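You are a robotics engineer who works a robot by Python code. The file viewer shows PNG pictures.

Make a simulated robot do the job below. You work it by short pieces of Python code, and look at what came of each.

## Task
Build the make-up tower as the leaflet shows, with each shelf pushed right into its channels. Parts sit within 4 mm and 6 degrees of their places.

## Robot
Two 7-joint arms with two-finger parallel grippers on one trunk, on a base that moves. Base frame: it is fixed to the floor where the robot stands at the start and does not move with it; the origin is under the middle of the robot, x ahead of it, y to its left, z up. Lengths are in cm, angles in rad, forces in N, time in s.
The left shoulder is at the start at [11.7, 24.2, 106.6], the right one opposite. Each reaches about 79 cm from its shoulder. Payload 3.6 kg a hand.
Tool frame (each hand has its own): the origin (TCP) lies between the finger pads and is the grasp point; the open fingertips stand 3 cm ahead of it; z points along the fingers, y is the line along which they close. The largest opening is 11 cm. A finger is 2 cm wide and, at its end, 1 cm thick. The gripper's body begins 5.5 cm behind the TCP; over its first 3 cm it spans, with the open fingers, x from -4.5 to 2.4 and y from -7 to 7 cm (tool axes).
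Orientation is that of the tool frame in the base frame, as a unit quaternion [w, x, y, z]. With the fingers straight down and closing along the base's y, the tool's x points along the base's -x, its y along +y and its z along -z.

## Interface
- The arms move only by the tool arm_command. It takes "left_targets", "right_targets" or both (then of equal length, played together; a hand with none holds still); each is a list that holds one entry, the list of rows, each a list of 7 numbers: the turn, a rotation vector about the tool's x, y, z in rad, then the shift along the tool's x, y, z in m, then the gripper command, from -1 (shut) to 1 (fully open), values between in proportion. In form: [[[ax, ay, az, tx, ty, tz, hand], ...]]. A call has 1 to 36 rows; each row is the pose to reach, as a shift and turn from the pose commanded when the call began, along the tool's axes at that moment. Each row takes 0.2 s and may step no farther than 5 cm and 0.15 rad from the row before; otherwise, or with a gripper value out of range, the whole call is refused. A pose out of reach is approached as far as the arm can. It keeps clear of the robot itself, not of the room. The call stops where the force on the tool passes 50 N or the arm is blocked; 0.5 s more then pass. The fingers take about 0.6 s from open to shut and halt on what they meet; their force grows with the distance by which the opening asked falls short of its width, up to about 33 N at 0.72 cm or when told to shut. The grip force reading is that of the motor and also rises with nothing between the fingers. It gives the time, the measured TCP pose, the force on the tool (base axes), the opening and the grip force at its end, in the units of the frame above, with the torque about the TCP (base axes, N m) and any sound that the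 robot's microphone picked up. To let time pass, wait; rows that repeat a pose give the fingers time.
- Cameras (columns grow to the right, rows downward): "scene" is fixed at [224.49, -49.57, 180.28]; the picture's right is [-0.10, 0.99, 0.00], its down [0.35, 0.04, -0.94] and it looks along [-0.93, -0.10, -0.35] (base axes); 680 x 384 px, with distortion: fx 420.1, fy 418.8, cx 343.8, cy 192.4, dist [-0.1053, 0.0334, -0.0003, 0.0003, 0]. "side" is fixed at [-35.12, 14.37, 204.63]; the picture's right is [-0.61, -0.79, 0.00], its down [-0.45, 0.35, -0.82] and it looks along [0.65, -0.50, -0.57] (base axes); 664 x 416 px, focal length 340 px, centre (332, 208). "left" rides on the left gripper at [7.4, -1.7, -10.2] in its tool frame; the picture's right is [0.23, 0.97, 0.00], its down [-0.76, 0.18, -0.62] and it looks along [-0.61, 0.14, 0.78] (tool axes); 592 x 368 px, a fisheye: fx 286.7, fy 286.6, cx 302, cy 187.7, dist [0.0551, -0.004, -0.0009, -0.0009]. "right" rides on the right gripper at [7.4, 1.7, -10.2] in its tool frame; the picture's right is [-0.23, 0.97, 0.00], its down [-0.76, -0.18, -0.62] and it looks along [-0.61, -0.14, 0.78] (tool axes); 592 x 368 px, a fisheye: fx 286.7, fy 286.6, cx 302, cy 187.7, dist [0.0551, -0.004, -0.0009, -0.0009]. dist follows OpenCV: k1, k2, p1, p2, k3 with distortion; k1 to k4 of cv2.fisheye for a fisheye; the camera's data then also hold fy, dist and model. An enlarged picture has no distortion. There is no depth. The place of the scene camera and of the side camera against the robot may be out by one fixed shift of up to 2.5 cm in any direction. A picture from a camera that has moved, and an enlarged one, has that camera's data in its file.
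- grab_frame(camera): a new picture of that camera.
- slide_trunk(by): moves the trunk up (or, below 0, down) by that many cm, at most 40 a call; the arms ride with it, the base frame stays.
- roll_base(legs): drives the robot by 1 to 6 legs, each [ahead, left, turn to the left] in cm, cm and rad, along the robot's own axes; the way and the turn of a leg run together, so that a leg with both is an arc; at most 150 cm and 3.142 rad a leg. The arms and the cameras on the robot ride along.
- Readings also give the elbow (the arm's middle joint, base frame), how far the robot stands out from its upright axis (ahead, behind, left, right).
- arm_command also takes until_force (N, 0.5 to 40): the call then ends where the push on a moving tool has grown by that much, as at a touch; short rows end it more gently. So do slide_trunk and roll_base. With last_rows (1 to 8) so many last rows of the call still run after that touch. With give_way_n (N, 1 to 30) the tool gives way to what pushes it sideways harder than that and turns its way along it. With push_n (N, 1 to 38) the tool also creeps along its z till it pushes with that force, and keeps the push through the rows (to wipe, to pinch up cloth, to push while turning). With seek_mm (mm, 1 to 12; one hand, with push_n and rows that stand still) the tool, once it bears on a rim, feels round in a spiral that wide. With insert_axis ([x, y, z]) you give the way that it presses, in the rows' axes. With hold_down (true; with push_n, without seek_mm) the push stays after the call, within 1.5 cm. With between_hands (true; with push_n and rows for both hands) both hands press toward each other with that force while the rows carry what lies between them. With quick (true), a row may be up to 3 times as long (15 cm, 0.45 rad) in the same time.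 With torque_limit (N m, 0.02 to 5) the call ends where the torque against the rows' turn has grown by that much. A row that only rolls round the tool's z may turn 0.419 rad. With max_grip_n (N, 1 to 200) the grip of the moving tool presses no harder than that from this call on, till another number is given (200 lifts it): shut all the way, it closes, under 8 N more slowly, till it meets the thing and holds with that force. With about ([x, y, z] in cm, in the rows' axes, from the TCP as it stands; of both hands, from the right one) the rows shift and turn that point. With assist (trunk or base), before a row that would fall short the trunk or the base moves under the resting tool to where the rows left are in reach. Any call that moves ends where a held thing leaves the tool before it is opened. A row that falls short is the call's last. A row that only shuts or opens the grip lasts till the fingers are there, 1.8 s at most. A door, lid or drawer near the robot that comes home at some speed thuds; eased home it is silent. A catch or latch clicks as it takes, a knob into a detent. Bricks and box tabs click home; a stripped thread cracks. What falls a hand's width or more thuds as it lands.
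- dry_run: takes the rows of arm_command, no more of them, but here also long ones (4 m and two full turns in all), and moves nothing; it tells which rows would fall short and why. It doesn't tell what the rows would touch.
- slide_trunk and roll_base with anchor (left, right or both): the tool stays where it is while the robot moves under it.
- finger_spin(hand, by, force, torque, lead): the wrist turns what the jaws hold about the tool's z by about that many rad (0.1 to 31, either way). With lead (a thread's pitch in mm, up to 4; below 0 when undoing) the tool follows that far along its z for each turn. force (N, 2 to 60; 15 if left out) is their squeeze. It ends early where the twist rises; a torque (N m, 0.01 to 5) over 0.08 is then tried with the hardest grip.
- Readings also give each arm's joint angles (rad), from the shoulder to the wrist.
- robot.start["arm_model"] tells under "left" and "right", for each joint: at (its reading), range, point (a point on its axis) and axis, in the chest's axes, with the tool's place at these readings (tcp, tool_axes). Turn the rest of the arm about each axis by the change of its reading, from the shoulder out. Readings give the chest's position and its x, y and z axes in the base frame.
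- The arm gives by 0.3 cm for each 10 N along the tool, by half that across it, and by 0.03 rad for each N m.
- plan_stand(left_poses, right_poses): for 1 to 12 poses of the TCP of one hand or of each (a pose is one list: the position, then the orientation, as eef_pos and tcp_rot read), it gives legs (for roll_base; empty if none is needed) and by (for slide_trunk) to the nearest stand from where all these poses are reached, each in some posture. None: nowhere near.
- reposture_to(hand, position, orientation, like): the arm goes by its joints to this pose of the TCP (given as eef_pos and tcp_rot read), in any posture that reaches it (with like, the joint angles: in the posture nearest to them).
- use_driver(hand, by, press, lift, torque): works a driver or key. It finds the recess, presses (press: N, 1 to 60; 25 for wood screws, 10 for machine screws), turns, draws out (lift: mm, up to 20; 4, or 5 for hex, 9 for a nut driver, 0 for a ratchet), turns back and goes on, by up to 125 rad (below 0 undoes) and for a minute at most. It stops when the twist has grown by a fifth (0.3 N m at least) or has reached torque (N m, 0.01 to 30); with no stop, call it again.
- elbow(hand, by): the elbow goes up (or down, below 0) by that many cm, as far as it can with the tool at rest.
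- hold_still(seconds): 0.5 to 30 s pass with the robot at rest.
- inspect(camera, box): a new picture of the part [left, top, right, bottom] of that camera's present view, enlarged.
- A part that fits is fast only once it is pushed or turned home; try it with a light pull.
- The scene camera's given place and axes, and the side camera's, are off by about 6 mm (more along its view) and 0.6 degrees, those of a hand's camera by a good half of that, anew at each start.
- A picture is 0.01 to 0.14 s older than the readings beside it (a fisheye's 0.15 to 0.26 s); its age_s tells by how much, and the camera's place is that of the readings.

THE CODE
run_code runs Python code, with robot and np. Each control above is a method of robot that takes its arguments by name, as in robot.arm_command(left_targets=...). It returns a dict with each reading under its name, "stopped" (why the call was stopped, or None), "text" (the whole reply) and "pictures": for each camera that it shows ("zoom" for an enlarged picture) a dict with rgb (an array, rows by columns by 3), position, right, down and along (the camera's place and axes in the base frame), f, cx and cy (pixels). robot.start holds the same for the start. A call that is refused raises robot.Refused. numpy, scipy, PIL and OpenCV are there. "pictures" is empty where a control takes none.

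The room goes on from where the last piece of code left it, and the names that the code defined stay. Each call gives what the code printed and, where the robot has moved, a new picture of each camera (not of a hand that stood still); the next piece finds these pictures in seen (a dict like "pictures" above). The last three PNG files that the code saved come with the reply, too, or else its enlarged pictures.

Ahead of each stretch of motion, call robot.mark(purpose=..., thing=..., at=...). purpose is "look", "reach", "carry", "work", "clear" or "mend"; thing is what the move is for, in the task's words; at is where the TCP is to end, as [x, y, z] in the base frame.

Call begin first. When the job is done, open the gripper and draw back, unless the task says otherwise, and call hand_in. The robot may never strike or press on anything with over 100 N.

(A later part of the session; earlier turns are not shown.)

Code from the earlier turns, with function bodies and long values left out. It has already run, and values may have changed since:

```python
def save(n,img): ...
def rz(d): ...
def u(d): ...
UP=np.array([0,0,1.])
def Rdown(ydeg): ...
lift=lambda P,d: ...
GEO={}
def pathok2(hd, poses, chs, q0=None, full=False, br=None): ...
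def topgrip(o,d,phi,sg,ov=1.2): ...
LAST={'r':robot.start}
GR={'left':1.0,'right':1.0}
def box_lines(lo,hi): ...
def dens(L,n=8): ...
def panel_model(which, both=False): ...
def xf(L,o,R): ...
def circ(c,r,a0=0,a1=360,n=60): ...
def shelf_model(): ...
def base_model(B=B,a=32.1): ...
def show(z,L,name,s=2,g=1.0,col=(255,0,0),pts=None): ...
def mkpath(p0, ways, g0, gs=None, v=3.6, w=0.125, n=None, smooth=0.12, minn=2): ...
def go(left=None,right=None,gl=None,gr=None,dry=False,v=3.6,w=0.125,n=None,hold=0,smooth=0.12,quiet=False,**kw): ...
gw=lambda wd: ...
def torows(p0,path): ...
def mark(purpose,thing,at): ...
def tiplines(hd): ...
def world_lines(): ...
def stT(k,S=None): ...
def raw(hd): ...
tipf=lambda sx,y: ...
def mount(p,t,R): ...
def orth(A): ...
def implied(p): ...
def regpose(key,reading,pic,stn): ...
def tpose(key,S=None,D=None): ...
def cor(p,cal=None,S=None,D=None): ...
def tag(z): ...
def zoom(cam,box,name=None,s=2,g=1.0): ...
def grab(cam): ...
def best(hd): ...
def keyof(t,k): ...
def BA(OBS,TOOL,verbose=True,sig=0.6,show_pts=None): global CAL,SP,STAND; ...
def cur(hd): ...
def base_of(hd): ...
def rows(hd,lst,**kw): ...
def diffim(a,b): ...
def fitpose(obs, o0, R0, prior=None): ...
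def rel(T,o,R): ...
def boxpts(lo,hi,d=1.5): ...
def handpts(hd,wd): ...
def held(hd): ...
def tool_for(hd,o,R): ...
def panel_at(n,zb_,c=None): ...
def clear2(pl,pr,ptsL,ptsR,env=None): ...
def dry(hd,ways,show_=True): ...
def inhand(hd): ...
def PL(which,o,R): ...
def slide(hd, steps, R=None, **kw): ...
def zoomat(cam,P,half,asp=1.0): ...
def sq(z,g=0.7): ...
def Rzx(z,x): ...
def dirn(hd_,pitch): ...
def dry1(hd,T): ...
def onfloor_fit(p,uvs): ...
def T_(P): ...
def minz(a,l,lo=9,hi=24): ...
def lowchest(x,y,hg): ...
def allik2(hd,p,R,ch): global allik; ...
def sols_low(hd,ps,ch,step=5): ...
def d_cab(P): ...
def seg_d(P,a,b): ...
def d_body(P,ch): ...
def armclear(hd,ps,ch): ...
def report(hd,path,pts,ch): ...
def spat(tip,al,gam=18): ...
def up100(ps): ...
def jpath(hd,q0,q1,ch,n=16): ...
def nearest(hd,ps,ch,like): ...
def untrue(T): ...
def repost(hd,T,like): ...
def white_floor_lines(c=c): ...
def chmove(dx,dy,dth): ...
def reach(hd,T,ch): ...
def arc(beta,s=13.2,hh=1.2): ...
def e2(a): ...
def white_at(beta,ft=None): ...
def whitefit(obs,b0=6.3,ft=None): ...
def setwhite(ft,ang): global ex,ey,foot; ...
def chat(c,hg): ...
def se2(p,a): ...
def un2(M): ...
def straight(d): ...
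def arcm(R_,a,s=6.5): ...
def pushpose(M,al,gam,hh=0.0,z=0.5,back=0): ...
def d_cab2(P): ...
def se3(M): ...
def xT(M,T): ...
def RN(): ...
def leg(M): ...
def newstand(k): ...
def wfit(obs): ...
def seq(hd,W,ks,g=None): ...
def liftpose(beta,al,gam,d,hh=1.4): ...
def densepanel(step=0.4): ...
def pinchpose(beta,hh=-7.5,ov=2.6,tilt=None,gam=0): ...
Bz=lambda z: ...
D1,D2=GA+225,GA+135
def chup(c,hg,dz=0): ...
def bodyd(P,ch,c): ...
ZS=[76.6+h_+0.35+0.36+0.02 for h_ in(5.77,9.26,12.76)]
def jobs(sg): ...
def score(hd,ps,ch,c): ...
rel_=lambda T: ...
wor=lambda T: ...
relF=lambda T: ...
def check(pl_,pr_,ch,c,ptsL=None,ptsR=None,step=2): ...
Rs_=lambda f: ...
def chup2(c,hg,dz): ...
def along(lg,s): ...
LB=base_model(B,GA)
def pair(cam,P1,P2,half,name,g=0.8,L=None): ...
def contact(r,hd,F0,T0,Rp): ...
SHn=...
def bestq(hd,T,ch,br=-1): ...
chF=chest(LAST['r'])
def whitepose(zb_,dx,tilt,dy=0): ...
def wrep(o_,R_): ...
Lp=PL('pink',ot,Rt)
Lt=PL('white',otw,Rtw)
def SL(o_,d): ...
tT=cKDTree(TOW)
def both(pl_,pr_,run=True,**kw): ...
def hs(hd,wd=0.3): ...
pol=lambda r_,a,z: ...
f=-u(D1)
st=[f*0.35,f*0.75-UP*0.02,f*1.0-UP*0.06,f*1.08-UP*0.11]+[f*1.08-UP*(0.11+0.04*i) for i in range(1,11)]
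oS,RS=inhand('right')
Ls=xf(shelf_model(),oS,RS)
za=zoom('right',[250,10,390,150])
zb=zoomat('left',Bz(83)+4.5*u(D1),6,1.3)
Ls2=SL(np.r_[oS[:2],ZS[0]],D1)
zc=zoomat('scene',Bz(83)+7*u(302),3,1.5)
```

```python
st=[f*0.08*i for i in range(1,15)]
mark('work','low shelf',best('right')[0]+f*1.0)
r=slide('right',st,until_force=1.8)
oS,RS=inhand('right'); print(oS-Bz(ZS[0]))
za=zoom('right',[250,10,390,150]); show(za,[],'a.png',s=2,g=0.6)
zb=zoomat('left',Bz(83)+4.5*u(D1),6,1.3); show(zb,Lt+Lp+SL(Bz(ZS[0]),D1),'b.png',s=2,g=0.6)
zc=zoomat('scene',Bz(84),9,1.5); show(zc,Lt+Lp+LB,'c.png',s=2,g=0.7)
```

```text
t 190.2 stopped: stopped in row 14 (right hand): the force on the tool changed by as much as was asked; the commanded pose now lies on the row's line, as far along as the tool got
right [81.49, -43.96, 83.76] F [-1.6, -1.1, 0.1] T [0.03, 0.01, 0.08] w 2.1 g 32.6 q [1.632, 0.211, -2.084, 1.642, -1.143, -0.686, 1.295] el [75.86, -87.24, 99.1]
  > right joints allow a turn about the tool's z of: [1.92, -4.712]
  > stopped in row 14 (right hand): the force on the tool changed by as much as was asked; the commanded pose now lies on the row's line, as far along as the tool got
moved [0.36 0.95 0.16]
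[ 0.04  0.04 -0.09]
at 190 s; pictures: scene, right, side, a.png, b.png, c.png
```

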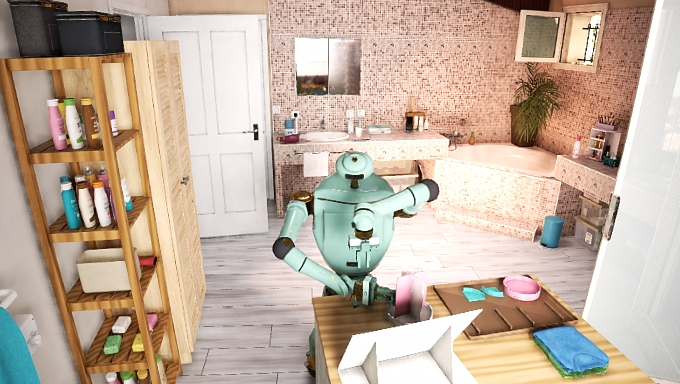

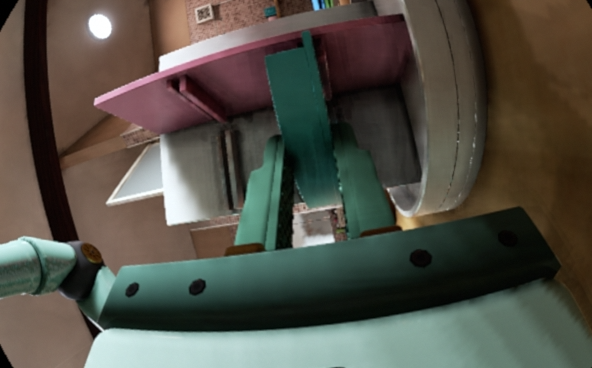

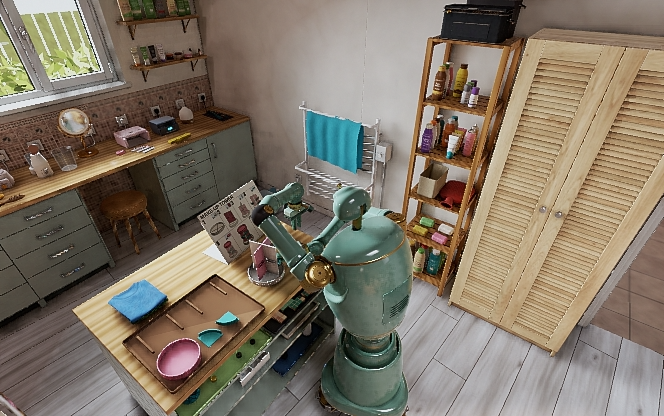

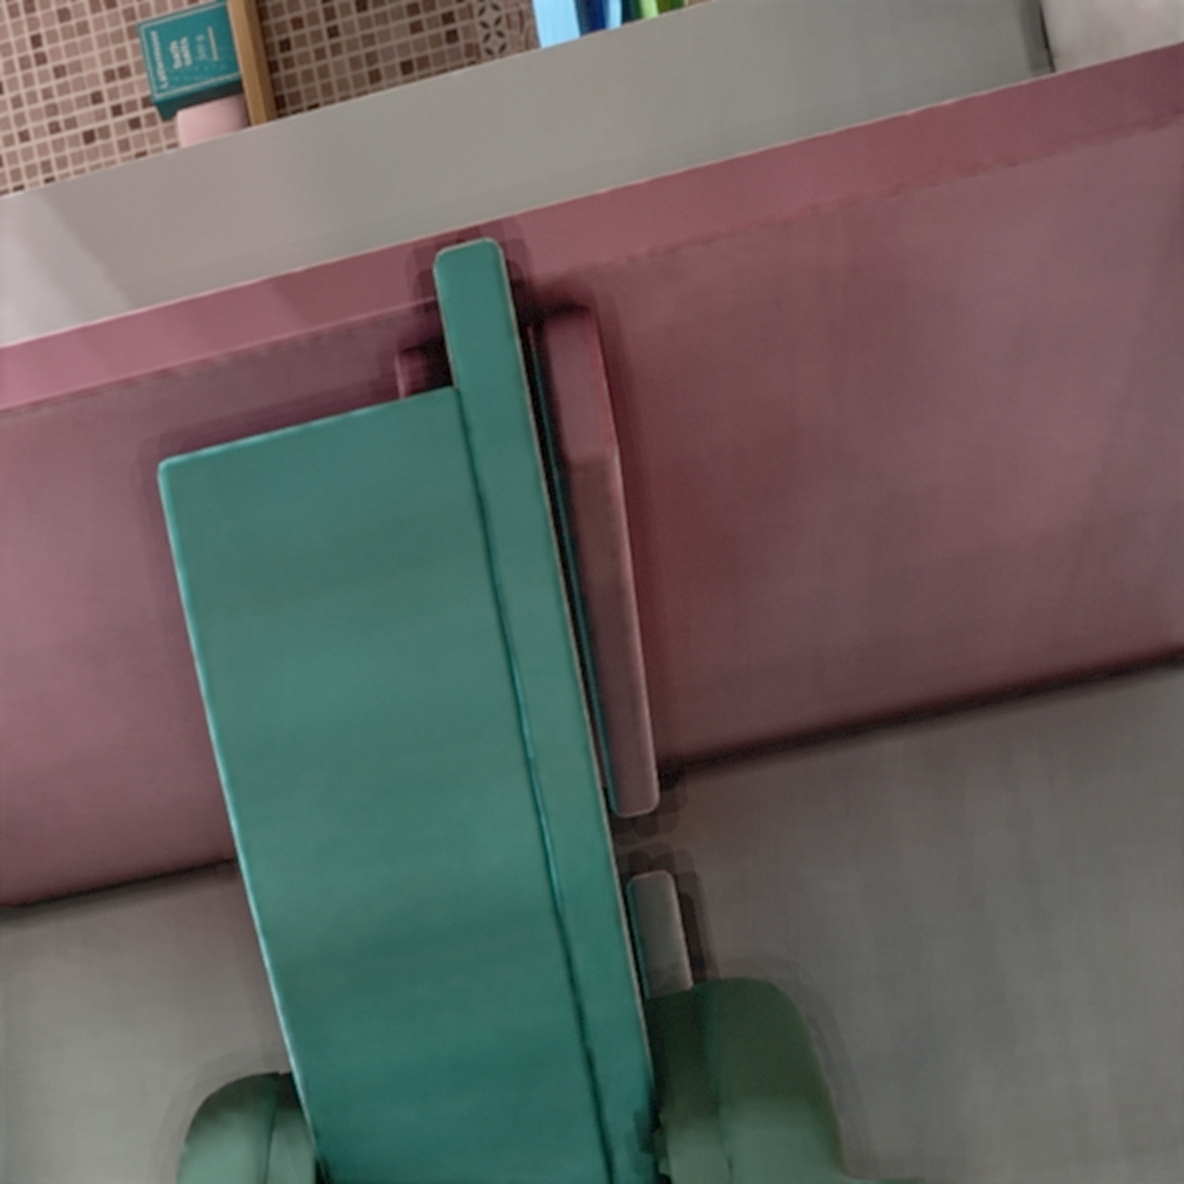

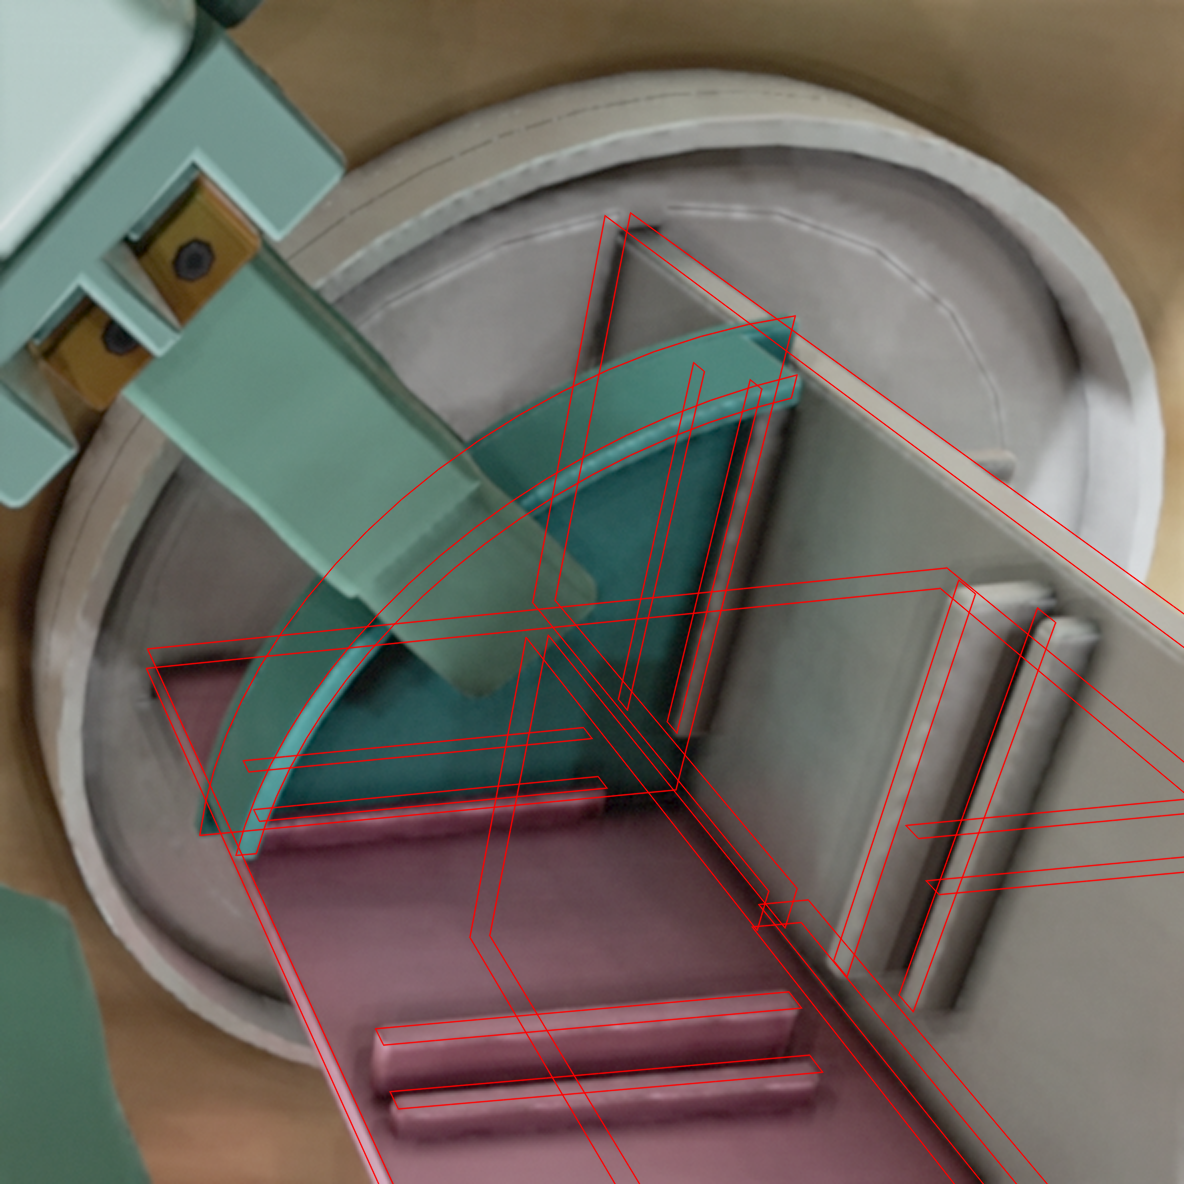

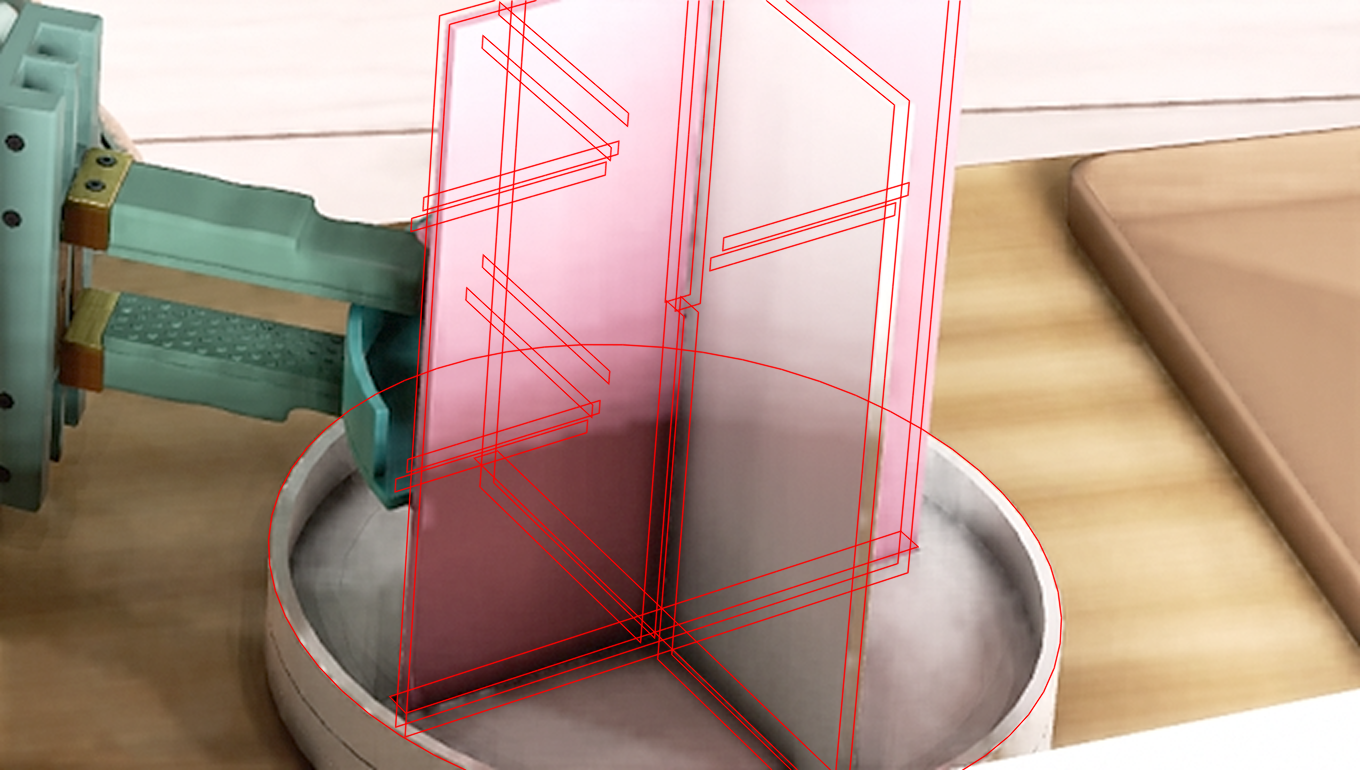

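```python
z1=zoomat('left',Bz(83.1)+0.5*u(D1),1.6,1.0); show(z1,[],'a.png',s=1,g=0.45)
z2=zoomat('left',Bz(83.1)+7.2*u(215),1.6,1.0); z3=zoomat('left',Bz(83.1)+7.2*u(299),1.6,1.0)
gm=lambda z,g=0.5:(255*(z['rgb']/255.)**g).astype(np.uint8)
save('b.png',np.hstack([gm(z2),gm(z3)]))
zc=zoomat('scene',Bz(83)+7*u(302),2,1.5); show(zc,[],'c.png',s=2,g=0.7)
print(LAST['r']['text'])
```

```text
time_s: 190.2
left_eef_pos: [82.85, -54.47, 99.73]
left_tcp_rot: [0.0, -0.112, 0.994, 0.004]
left_wrist_force: [0.8, -0.2, 0.7]
left_torque: [0.01, -0.02, -0.01]
left_gripper_width: 2.24
left_grasp_force: 0.1
left_joint angles: [2.463, 0.234, -2.0, 1.602, 2.658, -1.602, 1.792]
left_elbow: [67.51, -30.34, 123.85]
right_eef_pos: [81.49, -43.96, 83.76]
right_tcp_rot: [-0.702, 0.703, -0.082, 0.079]
right_wrist_force: [-1.6, -1.1, 0.1]
right_torque: [0.03, 0.01, 0.08]
right_gripper_width: 2.1
right_grasp_force: 32.6
right_joint angles: [1.632, 0.211, -2.084, 1.642, -1.143, -0.686, 1.295]
right_elbow: [75.86, -87.24, 99.1]
right joints allow a turn about the tool's z of: [1.92, -4.712]
trunk travel left (down, up): [-18.7, 57.6]
robot x, y, heading: [32.33, -61.99, 0.066]
stands out: [56.5, 30.5, 35.7, 35.1]
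chest position: [41.71, -61.12, 107.38]
chest axes: [[0.9613, 0.0658, -0.2676], [-0.0683, 0.9977, 0.0], [0.2669, 0.0182, 0.9635]]
stopped in row 14 (right hand): the force on the tool changed by as much as was asked; the commanded pose now lies on the row's line, as far along as the tool got
at 190 s; pictures: a.png, b.png, c.png
```

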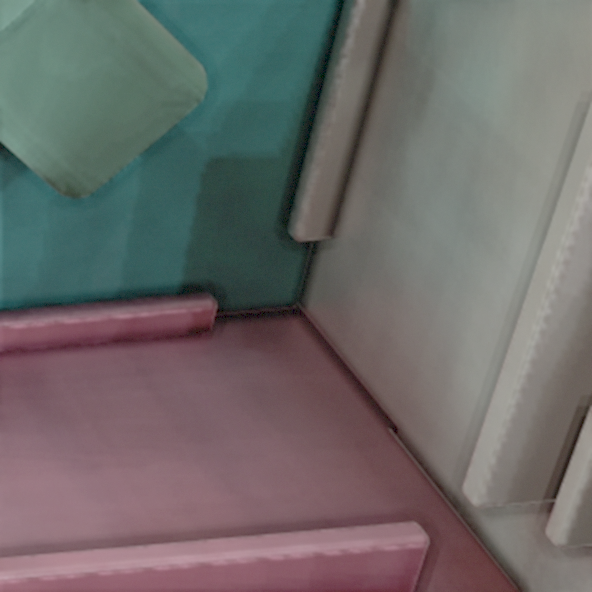

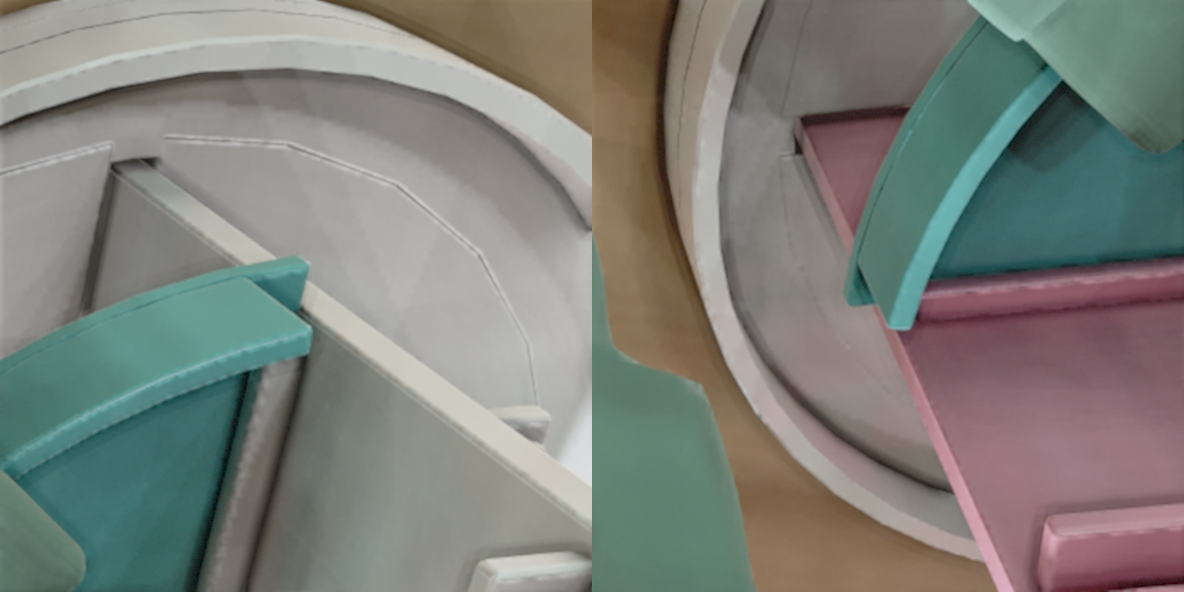

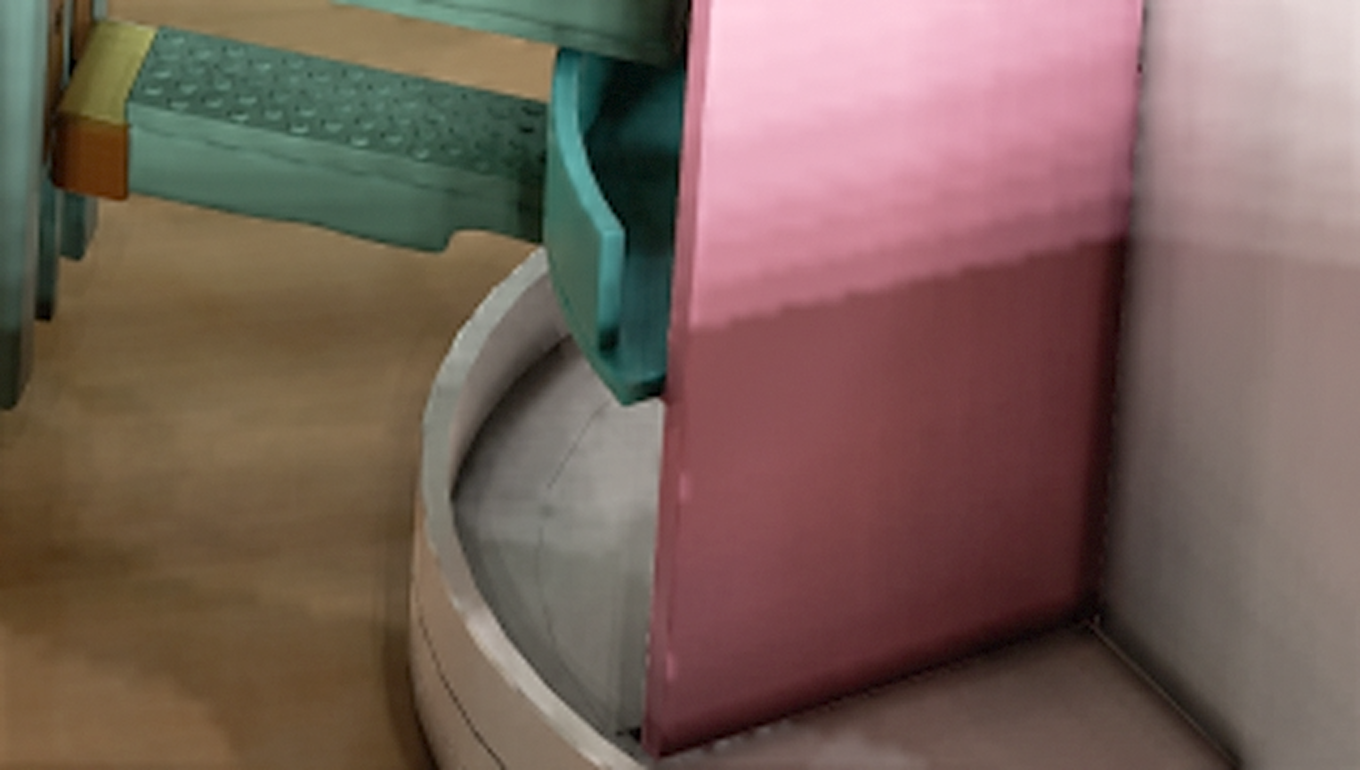

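```python
T0=best('right'); g=gw(3.3); o_=u(D1)
pr_=[(T0[0],T0[1],gw(2.6)),(T0[0],T0[1],g),(T0[0]+o_*0.1,T0[1],g)]
pr_+=mkpath((T0[0]+o_*0.1,T0[1]),[(T0[0]+o_*5,T0[1]),(np.r_[(Bz(0)+o_*20)[:2],91.3],T0[1])],g,v=2.4)
for p in pr_: print((p[0]-T0[0])@o_, p[0][2]-T0[0][2])
mark('clear','low shelf',pr_[-1][0])
r=both(None,pr_)
zb=zoomat('left',Bz(83)+4.5*u(D1),6,1.3); show(zb,Lt+Lp+SL(Bz(ZS[0]),D1),'b.png',s=2,g=0.6)
za=zoomat('right',Bz(86)+3*u(D1),7,1.0); show(za,[],'a.png',s=2,g=0.6)
```

```text
0.0 0.0
0.0 0.0
0.09999999999999695 0.0
0.5508210626525499 0.0020349314013259345
1.8928501574218646 0.021450083981036983
3.9197156476472546 0.2520216130806574
5.719285423578185 1.1890422037403852
7.211554950701606 2.766960585426361
8.625869266314723 4.507460426287096
9.963875180228683 6.170479290636493
10.808023285547481 7.219820422912818
11.088561416929867 7.568550934272935
every row is in reach
right err [-0.07  0.1  -0.04] [ 0.03 -0.54 -0.02]
t 193.5 stopped: None
right [79.16, -54.64, 91.31] F [0.3, 0.2, -0.2] T [0.0, 0.03, 0.0] w 3.28 g 0.2 q [1.838, 0.593, -2.124, 2.087, -1.124, -0.641, 1.22] el [73.53, -98.63, 105.23]
  > right joints allow a turn about the tool's z of: [4.887, -4.538]
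at 193 s; pictures: scene, right, side, b.png, a.png
```

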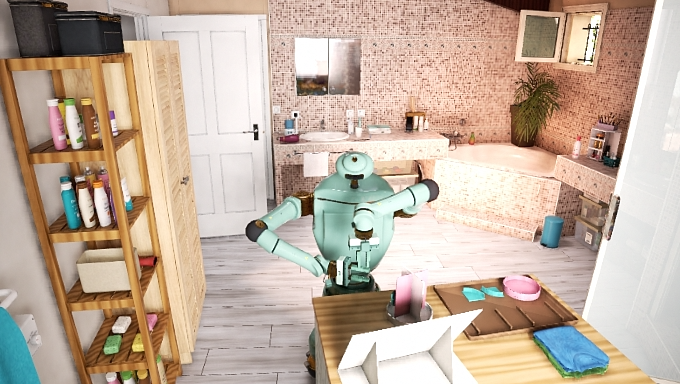

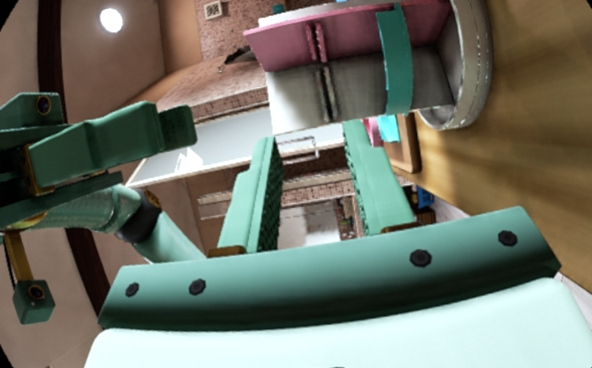

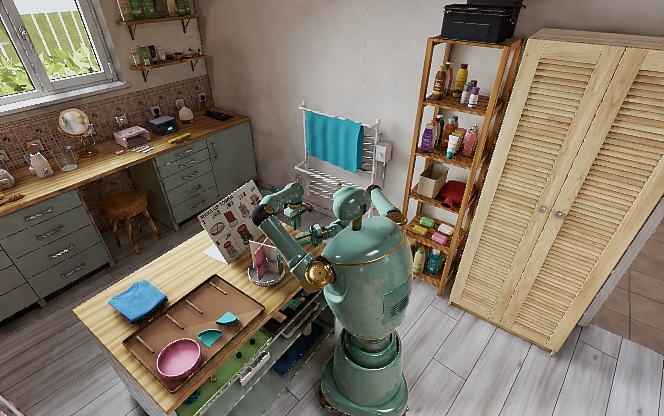

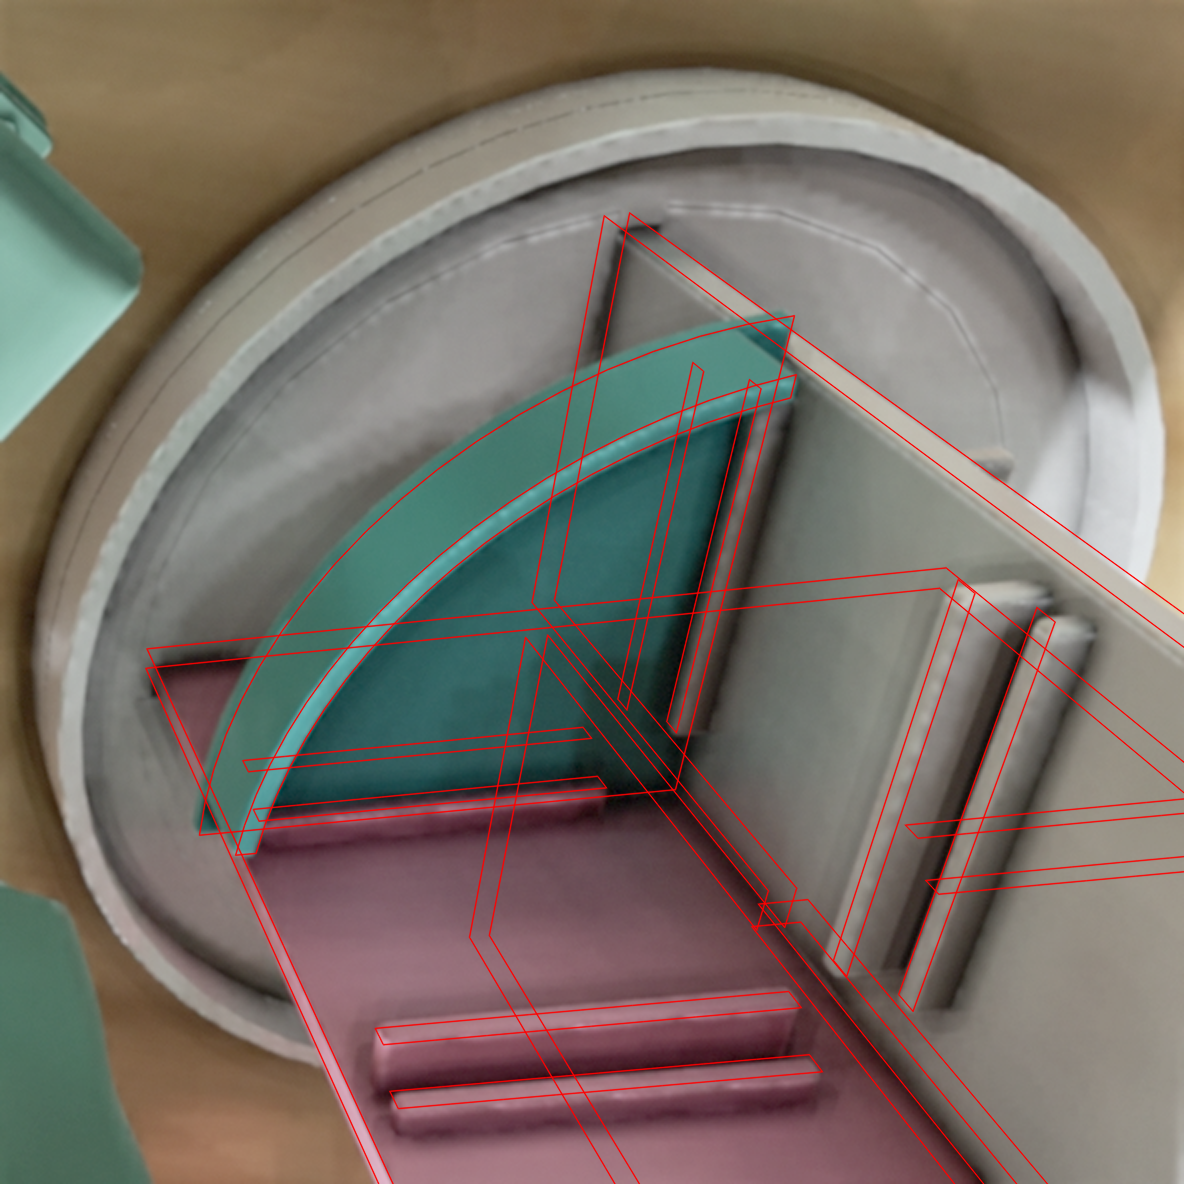

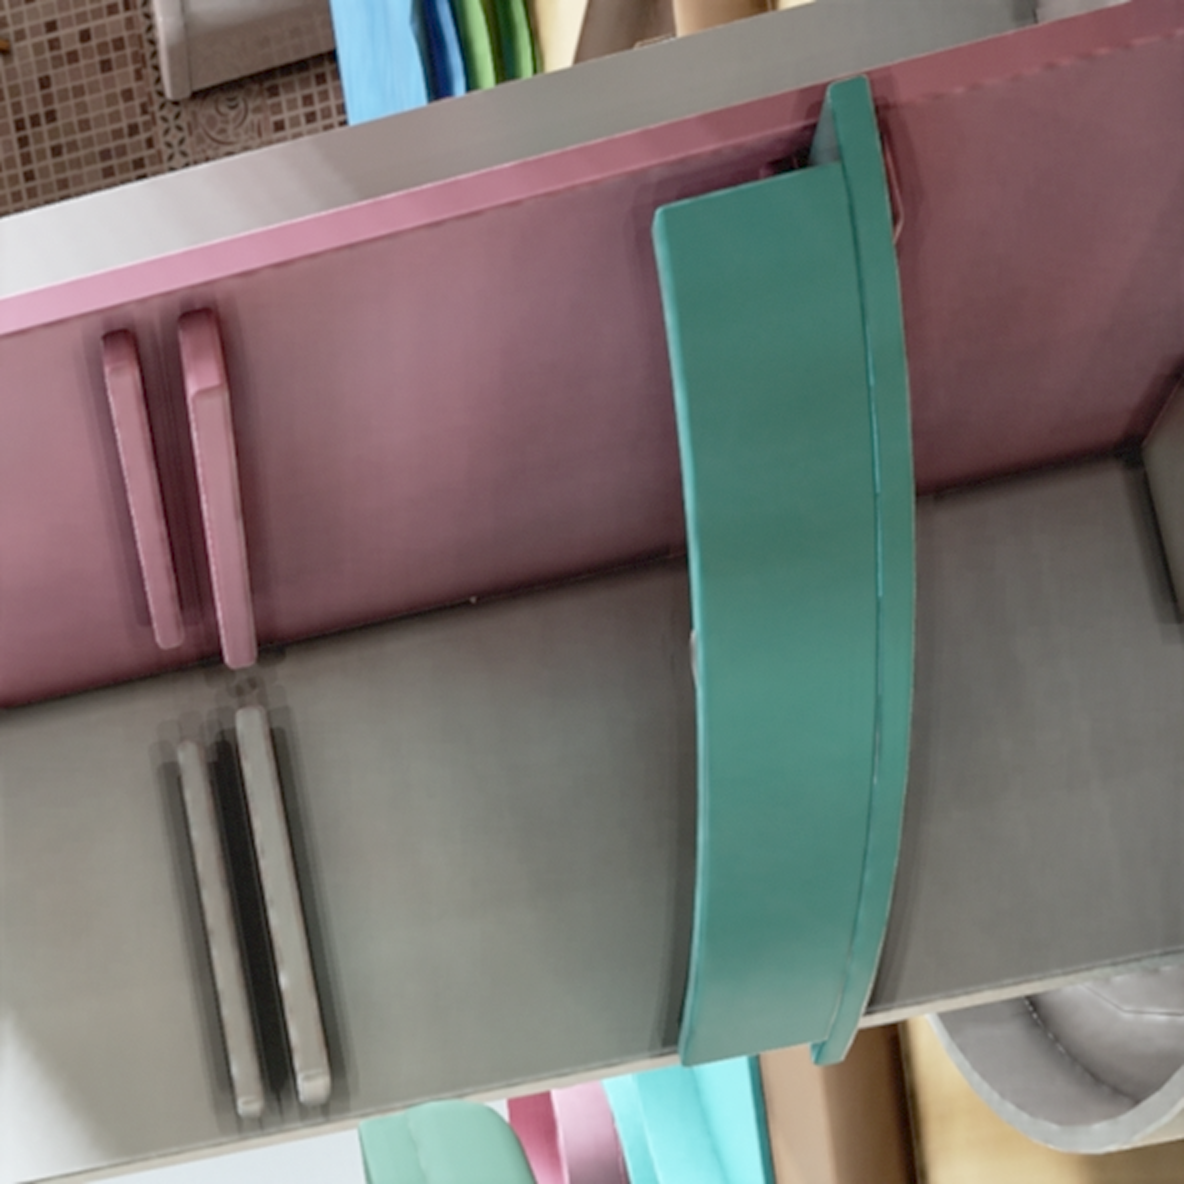

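```python
print(SHn)
TL=best('left'); print(TL)
z=zoomat('scene',(SHn[2][0]+SHn[3][0])/2,16,1.7); show(z,SL(*SHn[2])+SL(*SHn[3]),'c.png',s=2,g=0.9)
z=zoomat('side',(SHn[2][0]+SHn[3][0])/2,24,1.5); show(z,SL(*SHn[2])+SL(*SHn[3]),'a.png',s=2,g=0.9)
```

```text
{1: (array([ 74.07, -20.5 ,  76.9 ]), 151.6), 2: (array([72.67, -9.58, 76.9 ]), 151.6), 3: (array([60.09,  4.58, 76.9 ]), 331.6)}
(array([ 82.71, -54.37,  99.8 ]), array([[-0.97, -0.22, -0.  ],
       [-0.22,  0.97,  0.01],
       [ 0.  ,  0.01, -1.  ]]))
at 193 s; pictures: c.png, a.png
```

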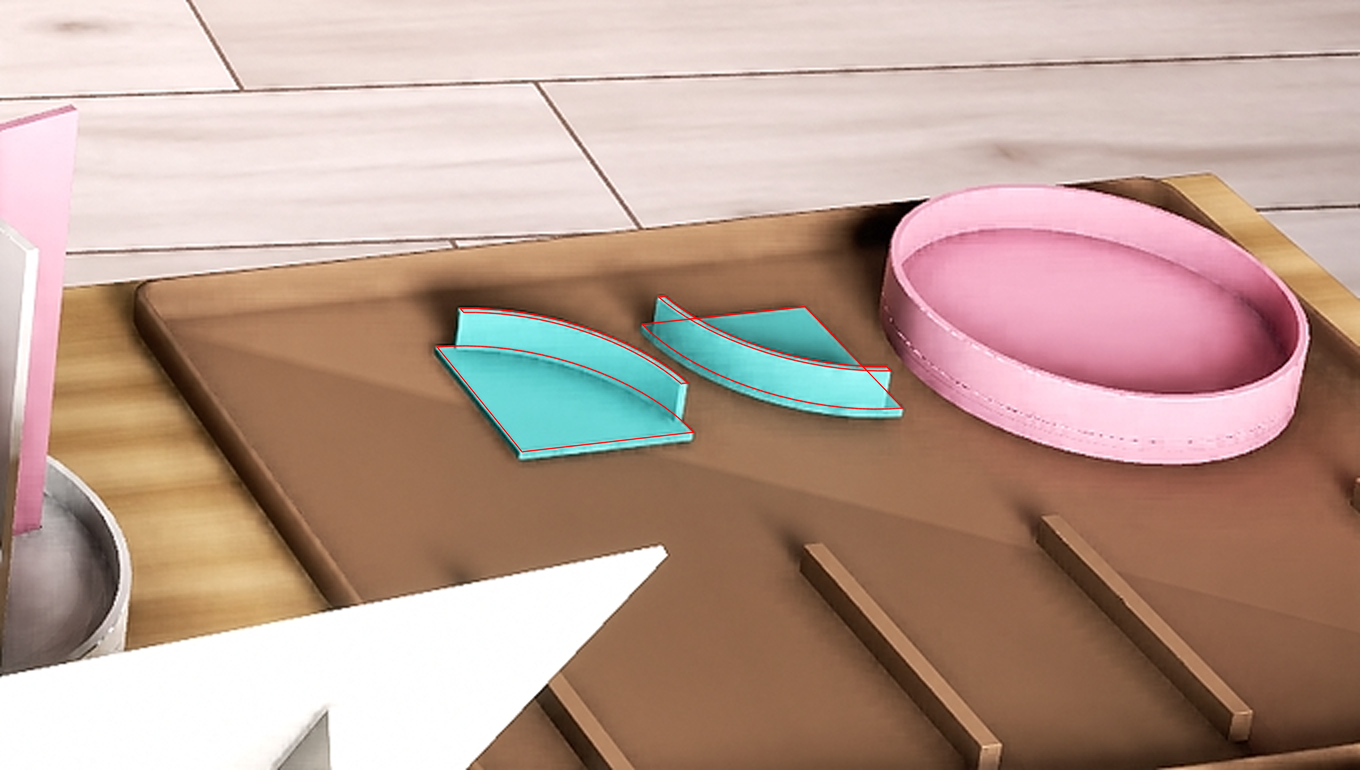

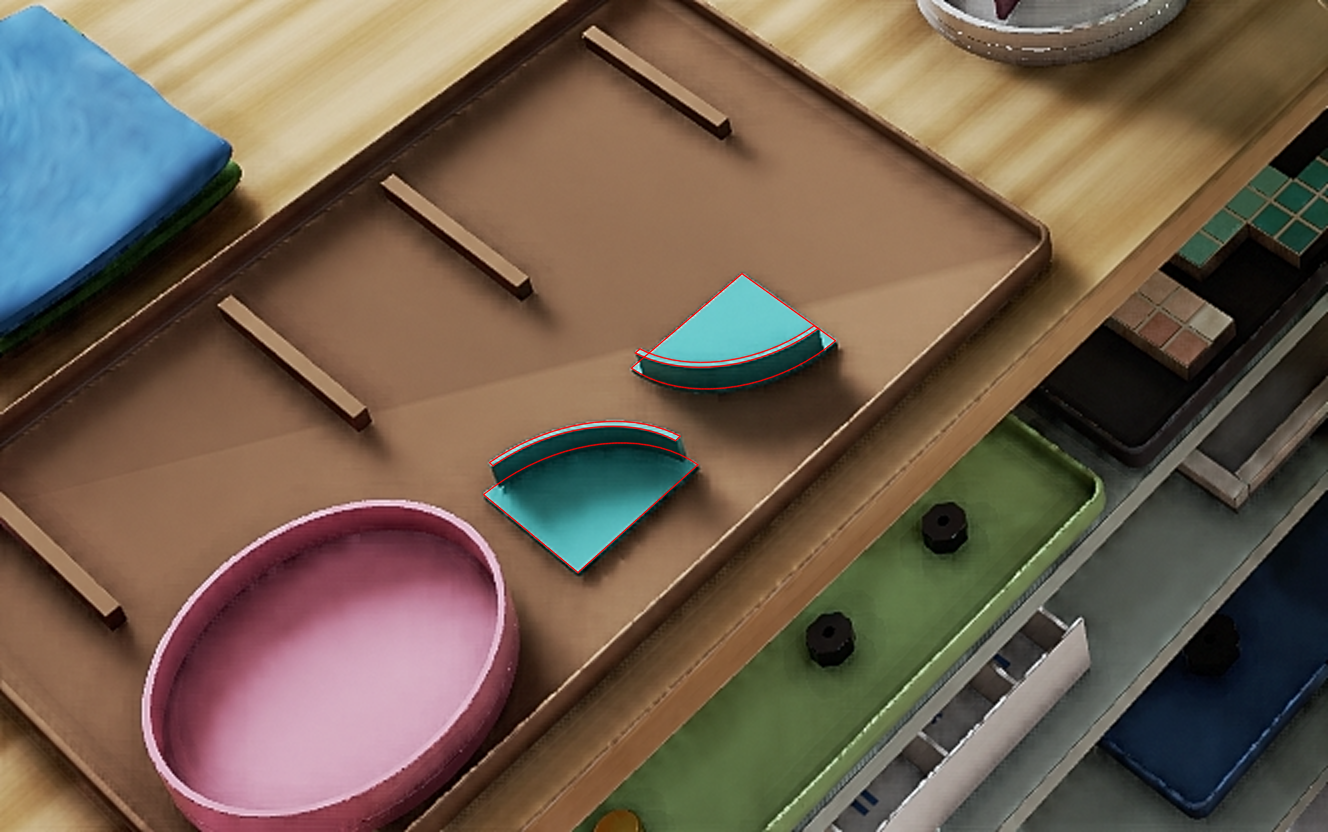

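```python
qL=LAST['r']['left_joint angles']
for sg in(1,-1):
    G=topgrip(*SHn[2],0,sg,0.9); I=topgrip(Bz(ZS[1]),D2,0,sg,0.9); Ip=(I[0]+u(D2)*4,I[1])
    G3=topgrip(*SHn[3],0,-1,1.2)
    mid=(np.array([70,-35,101.]),Rdown(125 if sg>0 else 40))
    print(sg,bestq('left',G,chF),bestq('left',I,chF),bestq('left',G3,chF))
    W=[mid,lift(G,5),G,lift(G,6),Ip,I]
    print(pathok2('left',[TL]+W,chF,q0=qL,full=True))
    dry('left',W)
print(GEO['left'][3])
```

```text
1 (0.61, array([ 2. ,  1.7, -1.9,  1.9,  2. , -1.7,  1.7])) (0.3, array([-0.6,  2.3,  0.8,  2.1,  2.3, -1.4,  2.7])) (0.81, array([ 1.8,  1.7, -1.8,  1.6,  2. , -1.6,  1.4]))
   0 [ 2.22  0.3  -1.67  1.6   2.55 -1.92  2.06] [ 70. -28. 118.]
   1 [ 2.69  1.01 -2.04  2.26  2.65 -1.84  2.26] [ 54. -11. 120.]
   2 [ 1.86  1.75 -1.65  1.93  2.12 -1.83  1.76] [ 37.  -6. 106.]
   3 [ 1.33  1.73 -1.35  1.9   1.99 -1.51  1.63] [ 38.  -6. 108.]
   4 [ 0.72  1.89 -0.73  1.93  2.18 -1.46  1.57] [ 39.  -7. 115.]
   5 [-0.32  2.34  0.47  2.27  2.26 -1.17  2.59] [ 55. -14. 124.]
   6 [-0.48  2.35  0.64  2.12  2.29 -1.28  2.61] [ 58. -15. 122.]
0.21
2 5 6 7 10 11 left every row is in reach
-1 (0.61, array([ 2. ,  1.7, -1.9,  1.9,  2. , -1.7, -1.5])) (0.39, array([ 1.5,  1. , -1. ,  2.1,  2.4, -2.4,  0.2])) (0.81, array([ 1.8,  1.7, -1.8,  1.6,  2. , -1.6,  1.4]))
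   0 [ 2.22  0.3  -1.67  1.6   2.55 -1.92  2.06] [ 70. -28. 118.]
   1 [ 2.69  1.01 -2.04  2.26  2.65 -1.84  0.78] [ 54. -11. 120.]
   2 [ 0.61  1.91 -0.69  1.92  2.17 -1.37 -1.61] [ 39.  -7. 116.]
   3 [ 0.6   1.82 -0.77  1.9   2.03 -1.29 -1.6 ] [ 40.  -6. 113.]
   4 [ 0.52  1.97 -0.63  1.93  2.21 -1.32 -1.65] [ 40.  -8. 118.]
   5 [-0.32  2.34  0.47  2.27  2.26 -1.17 -0.55] [ 55. -14. 124.]
   6 [-0.48  2.35  0.64  2.12  2.29 -1.28 -0.53] [ 58. -15. 122.]
0.21
3 6 7 8 11 12 left every row is in reach
[[-1.15  2.97]
 [-0.4   2.57]
 [-2.57  2.57]
 [ 0.03  2.51]
 [-2.86  2.86]
 [-2.86  2.86]
 [-3.    3.  ]]
at 193 s; pictures: scene, side
```

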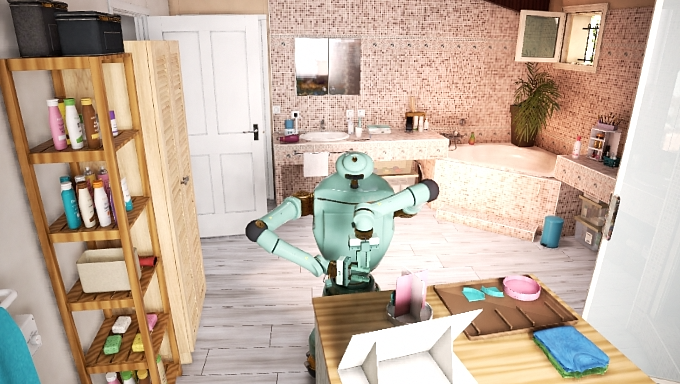

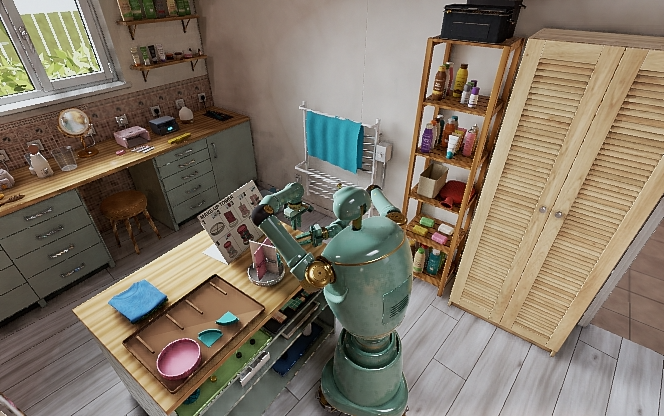

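```python
G2=topgrip(*SHn[2],0,-1,0.92)
W=[(np.array([72,-40,101.]),Rdown(62)),(np.array([66.5,-14,93.]),Rdown(-15)),lift(G2,5),G2]
pl_=mkpath(best('left'),W,GR['left'],[gw(2.2)]*4,v=3.8,w=0.13)
print(len(pl_))
HP=handpts('left',2.2); TR=best('right'); HR=TR[0]+handpts('right',3.3)@TR[1].T
from scipy.spatial import cKDTree as KD
kR=KD(HR)
print([round(float(tT.query(p[0]+HP@p[1].T)[0].min()),1) for p in pl_]); print([round(float(kR.query(p[0]+HP@p[1].T)[0].min()),1) for p in pl_])
print([ (p[0]-G2[0]).round(1) for p in pl_[-6:]])
r=both(pl_,None,run=False)
```

```text
23
[10.7, 9.9, 8.3, 5.8, 3.9, 3.1, 3.8, 4.9, 6.5, 6.9, 7.0, 7.7, 8.6, 9.2, 10.3, 11.7, 13.4, 15.2, 17.4, 19.5, 20.5, 20.7, 20.7]
[2.5, 2.6, 2.8, 3.3, 5.7, 8.8, 11.7, 14.2, 16.7, 18.8, 20.6, 22.7, 24.8, 26.9, 29.0, 31.3, 33.7, 35.7, 38.0, 40.3, 41.3, 41.5, 41.5]
[array([ 0.4, -6.6, 10.8]), array([ 0.2, -3.8,  8.5]), array([ 0.1, -1.3,  5.9]), array([ 0. , -0.2,  2.9]), array([ 0. , -0. ,  0.7]), array([0., 0., 0.])]
every row is in reach
at 193 s; pictures: scene, side
```

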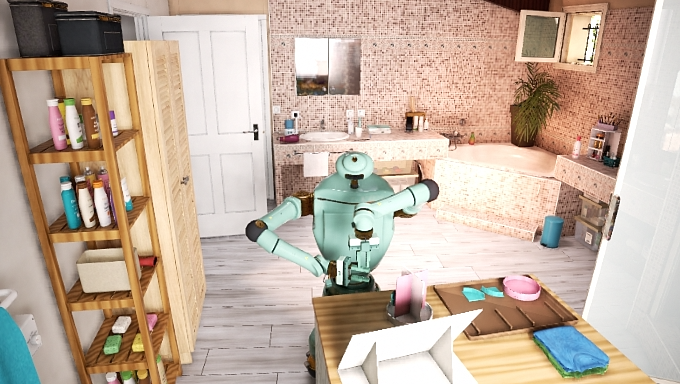

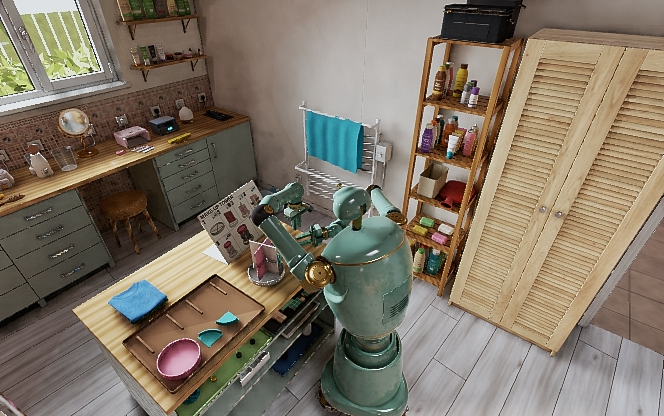

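```python
W=[(np.array([71,-41,101.8]),Rdown(62)),(np.array([66.3,-13,93.]),Rdown(-17)),lift(G2,5.5),G2]
pl_=mkpath(best('left'),W,GR['left'],[gw(2.2)]*4,v=3.8,w=0.13)
print(min(tT.query(p[0]+HP@p[1].T)[0].min() for p in pl_))
mark('reach','middle shelf',G2[0])
r=both(pl_,None)
TL=best('left')
z=zoomat('left',SHn[2][0]+4.5*u(151.6),6,1.3); show(z,SL(*SHn[2]),'a.png',s=2,g=0.8)
z=zoomat('scene',SHn[2][0]+6*u(151.6)+UP*2,5,1.6); show(z,SL(*SHn[2])+xf([np.array([[-1,s_*1.1,3],[1,s_*1.1,3],[1,s_*1.1,-3],[-1,s_*1.1,-3],[-1,s_*1.1,3]]) for s_ in(1,-1)],TL[0],TL[1]),'c.png',s=2,g=0.9)
```

```text
4.377273612803202
every row is in reach
left err [ 0.02 -0.1  -0.07] [-0.11 -0.18  0.31]
t 199.2 stopped: None
left [66.42, -6.18, 80.71] F [0.6, 0.2, 0.6] T [-0.04, 0.04, 0.0] w 2.24 g 0.0 q [2.323, 1.759, -2.211, 1.892, 1.969, -1.733, -1.431] el [37.39, -5.88, 103.83]
  > left joints allow a turn about the tool's z of: [1.571, -4.363]
at 199 s; pictures: scene, left, side, a.png, c.png
```

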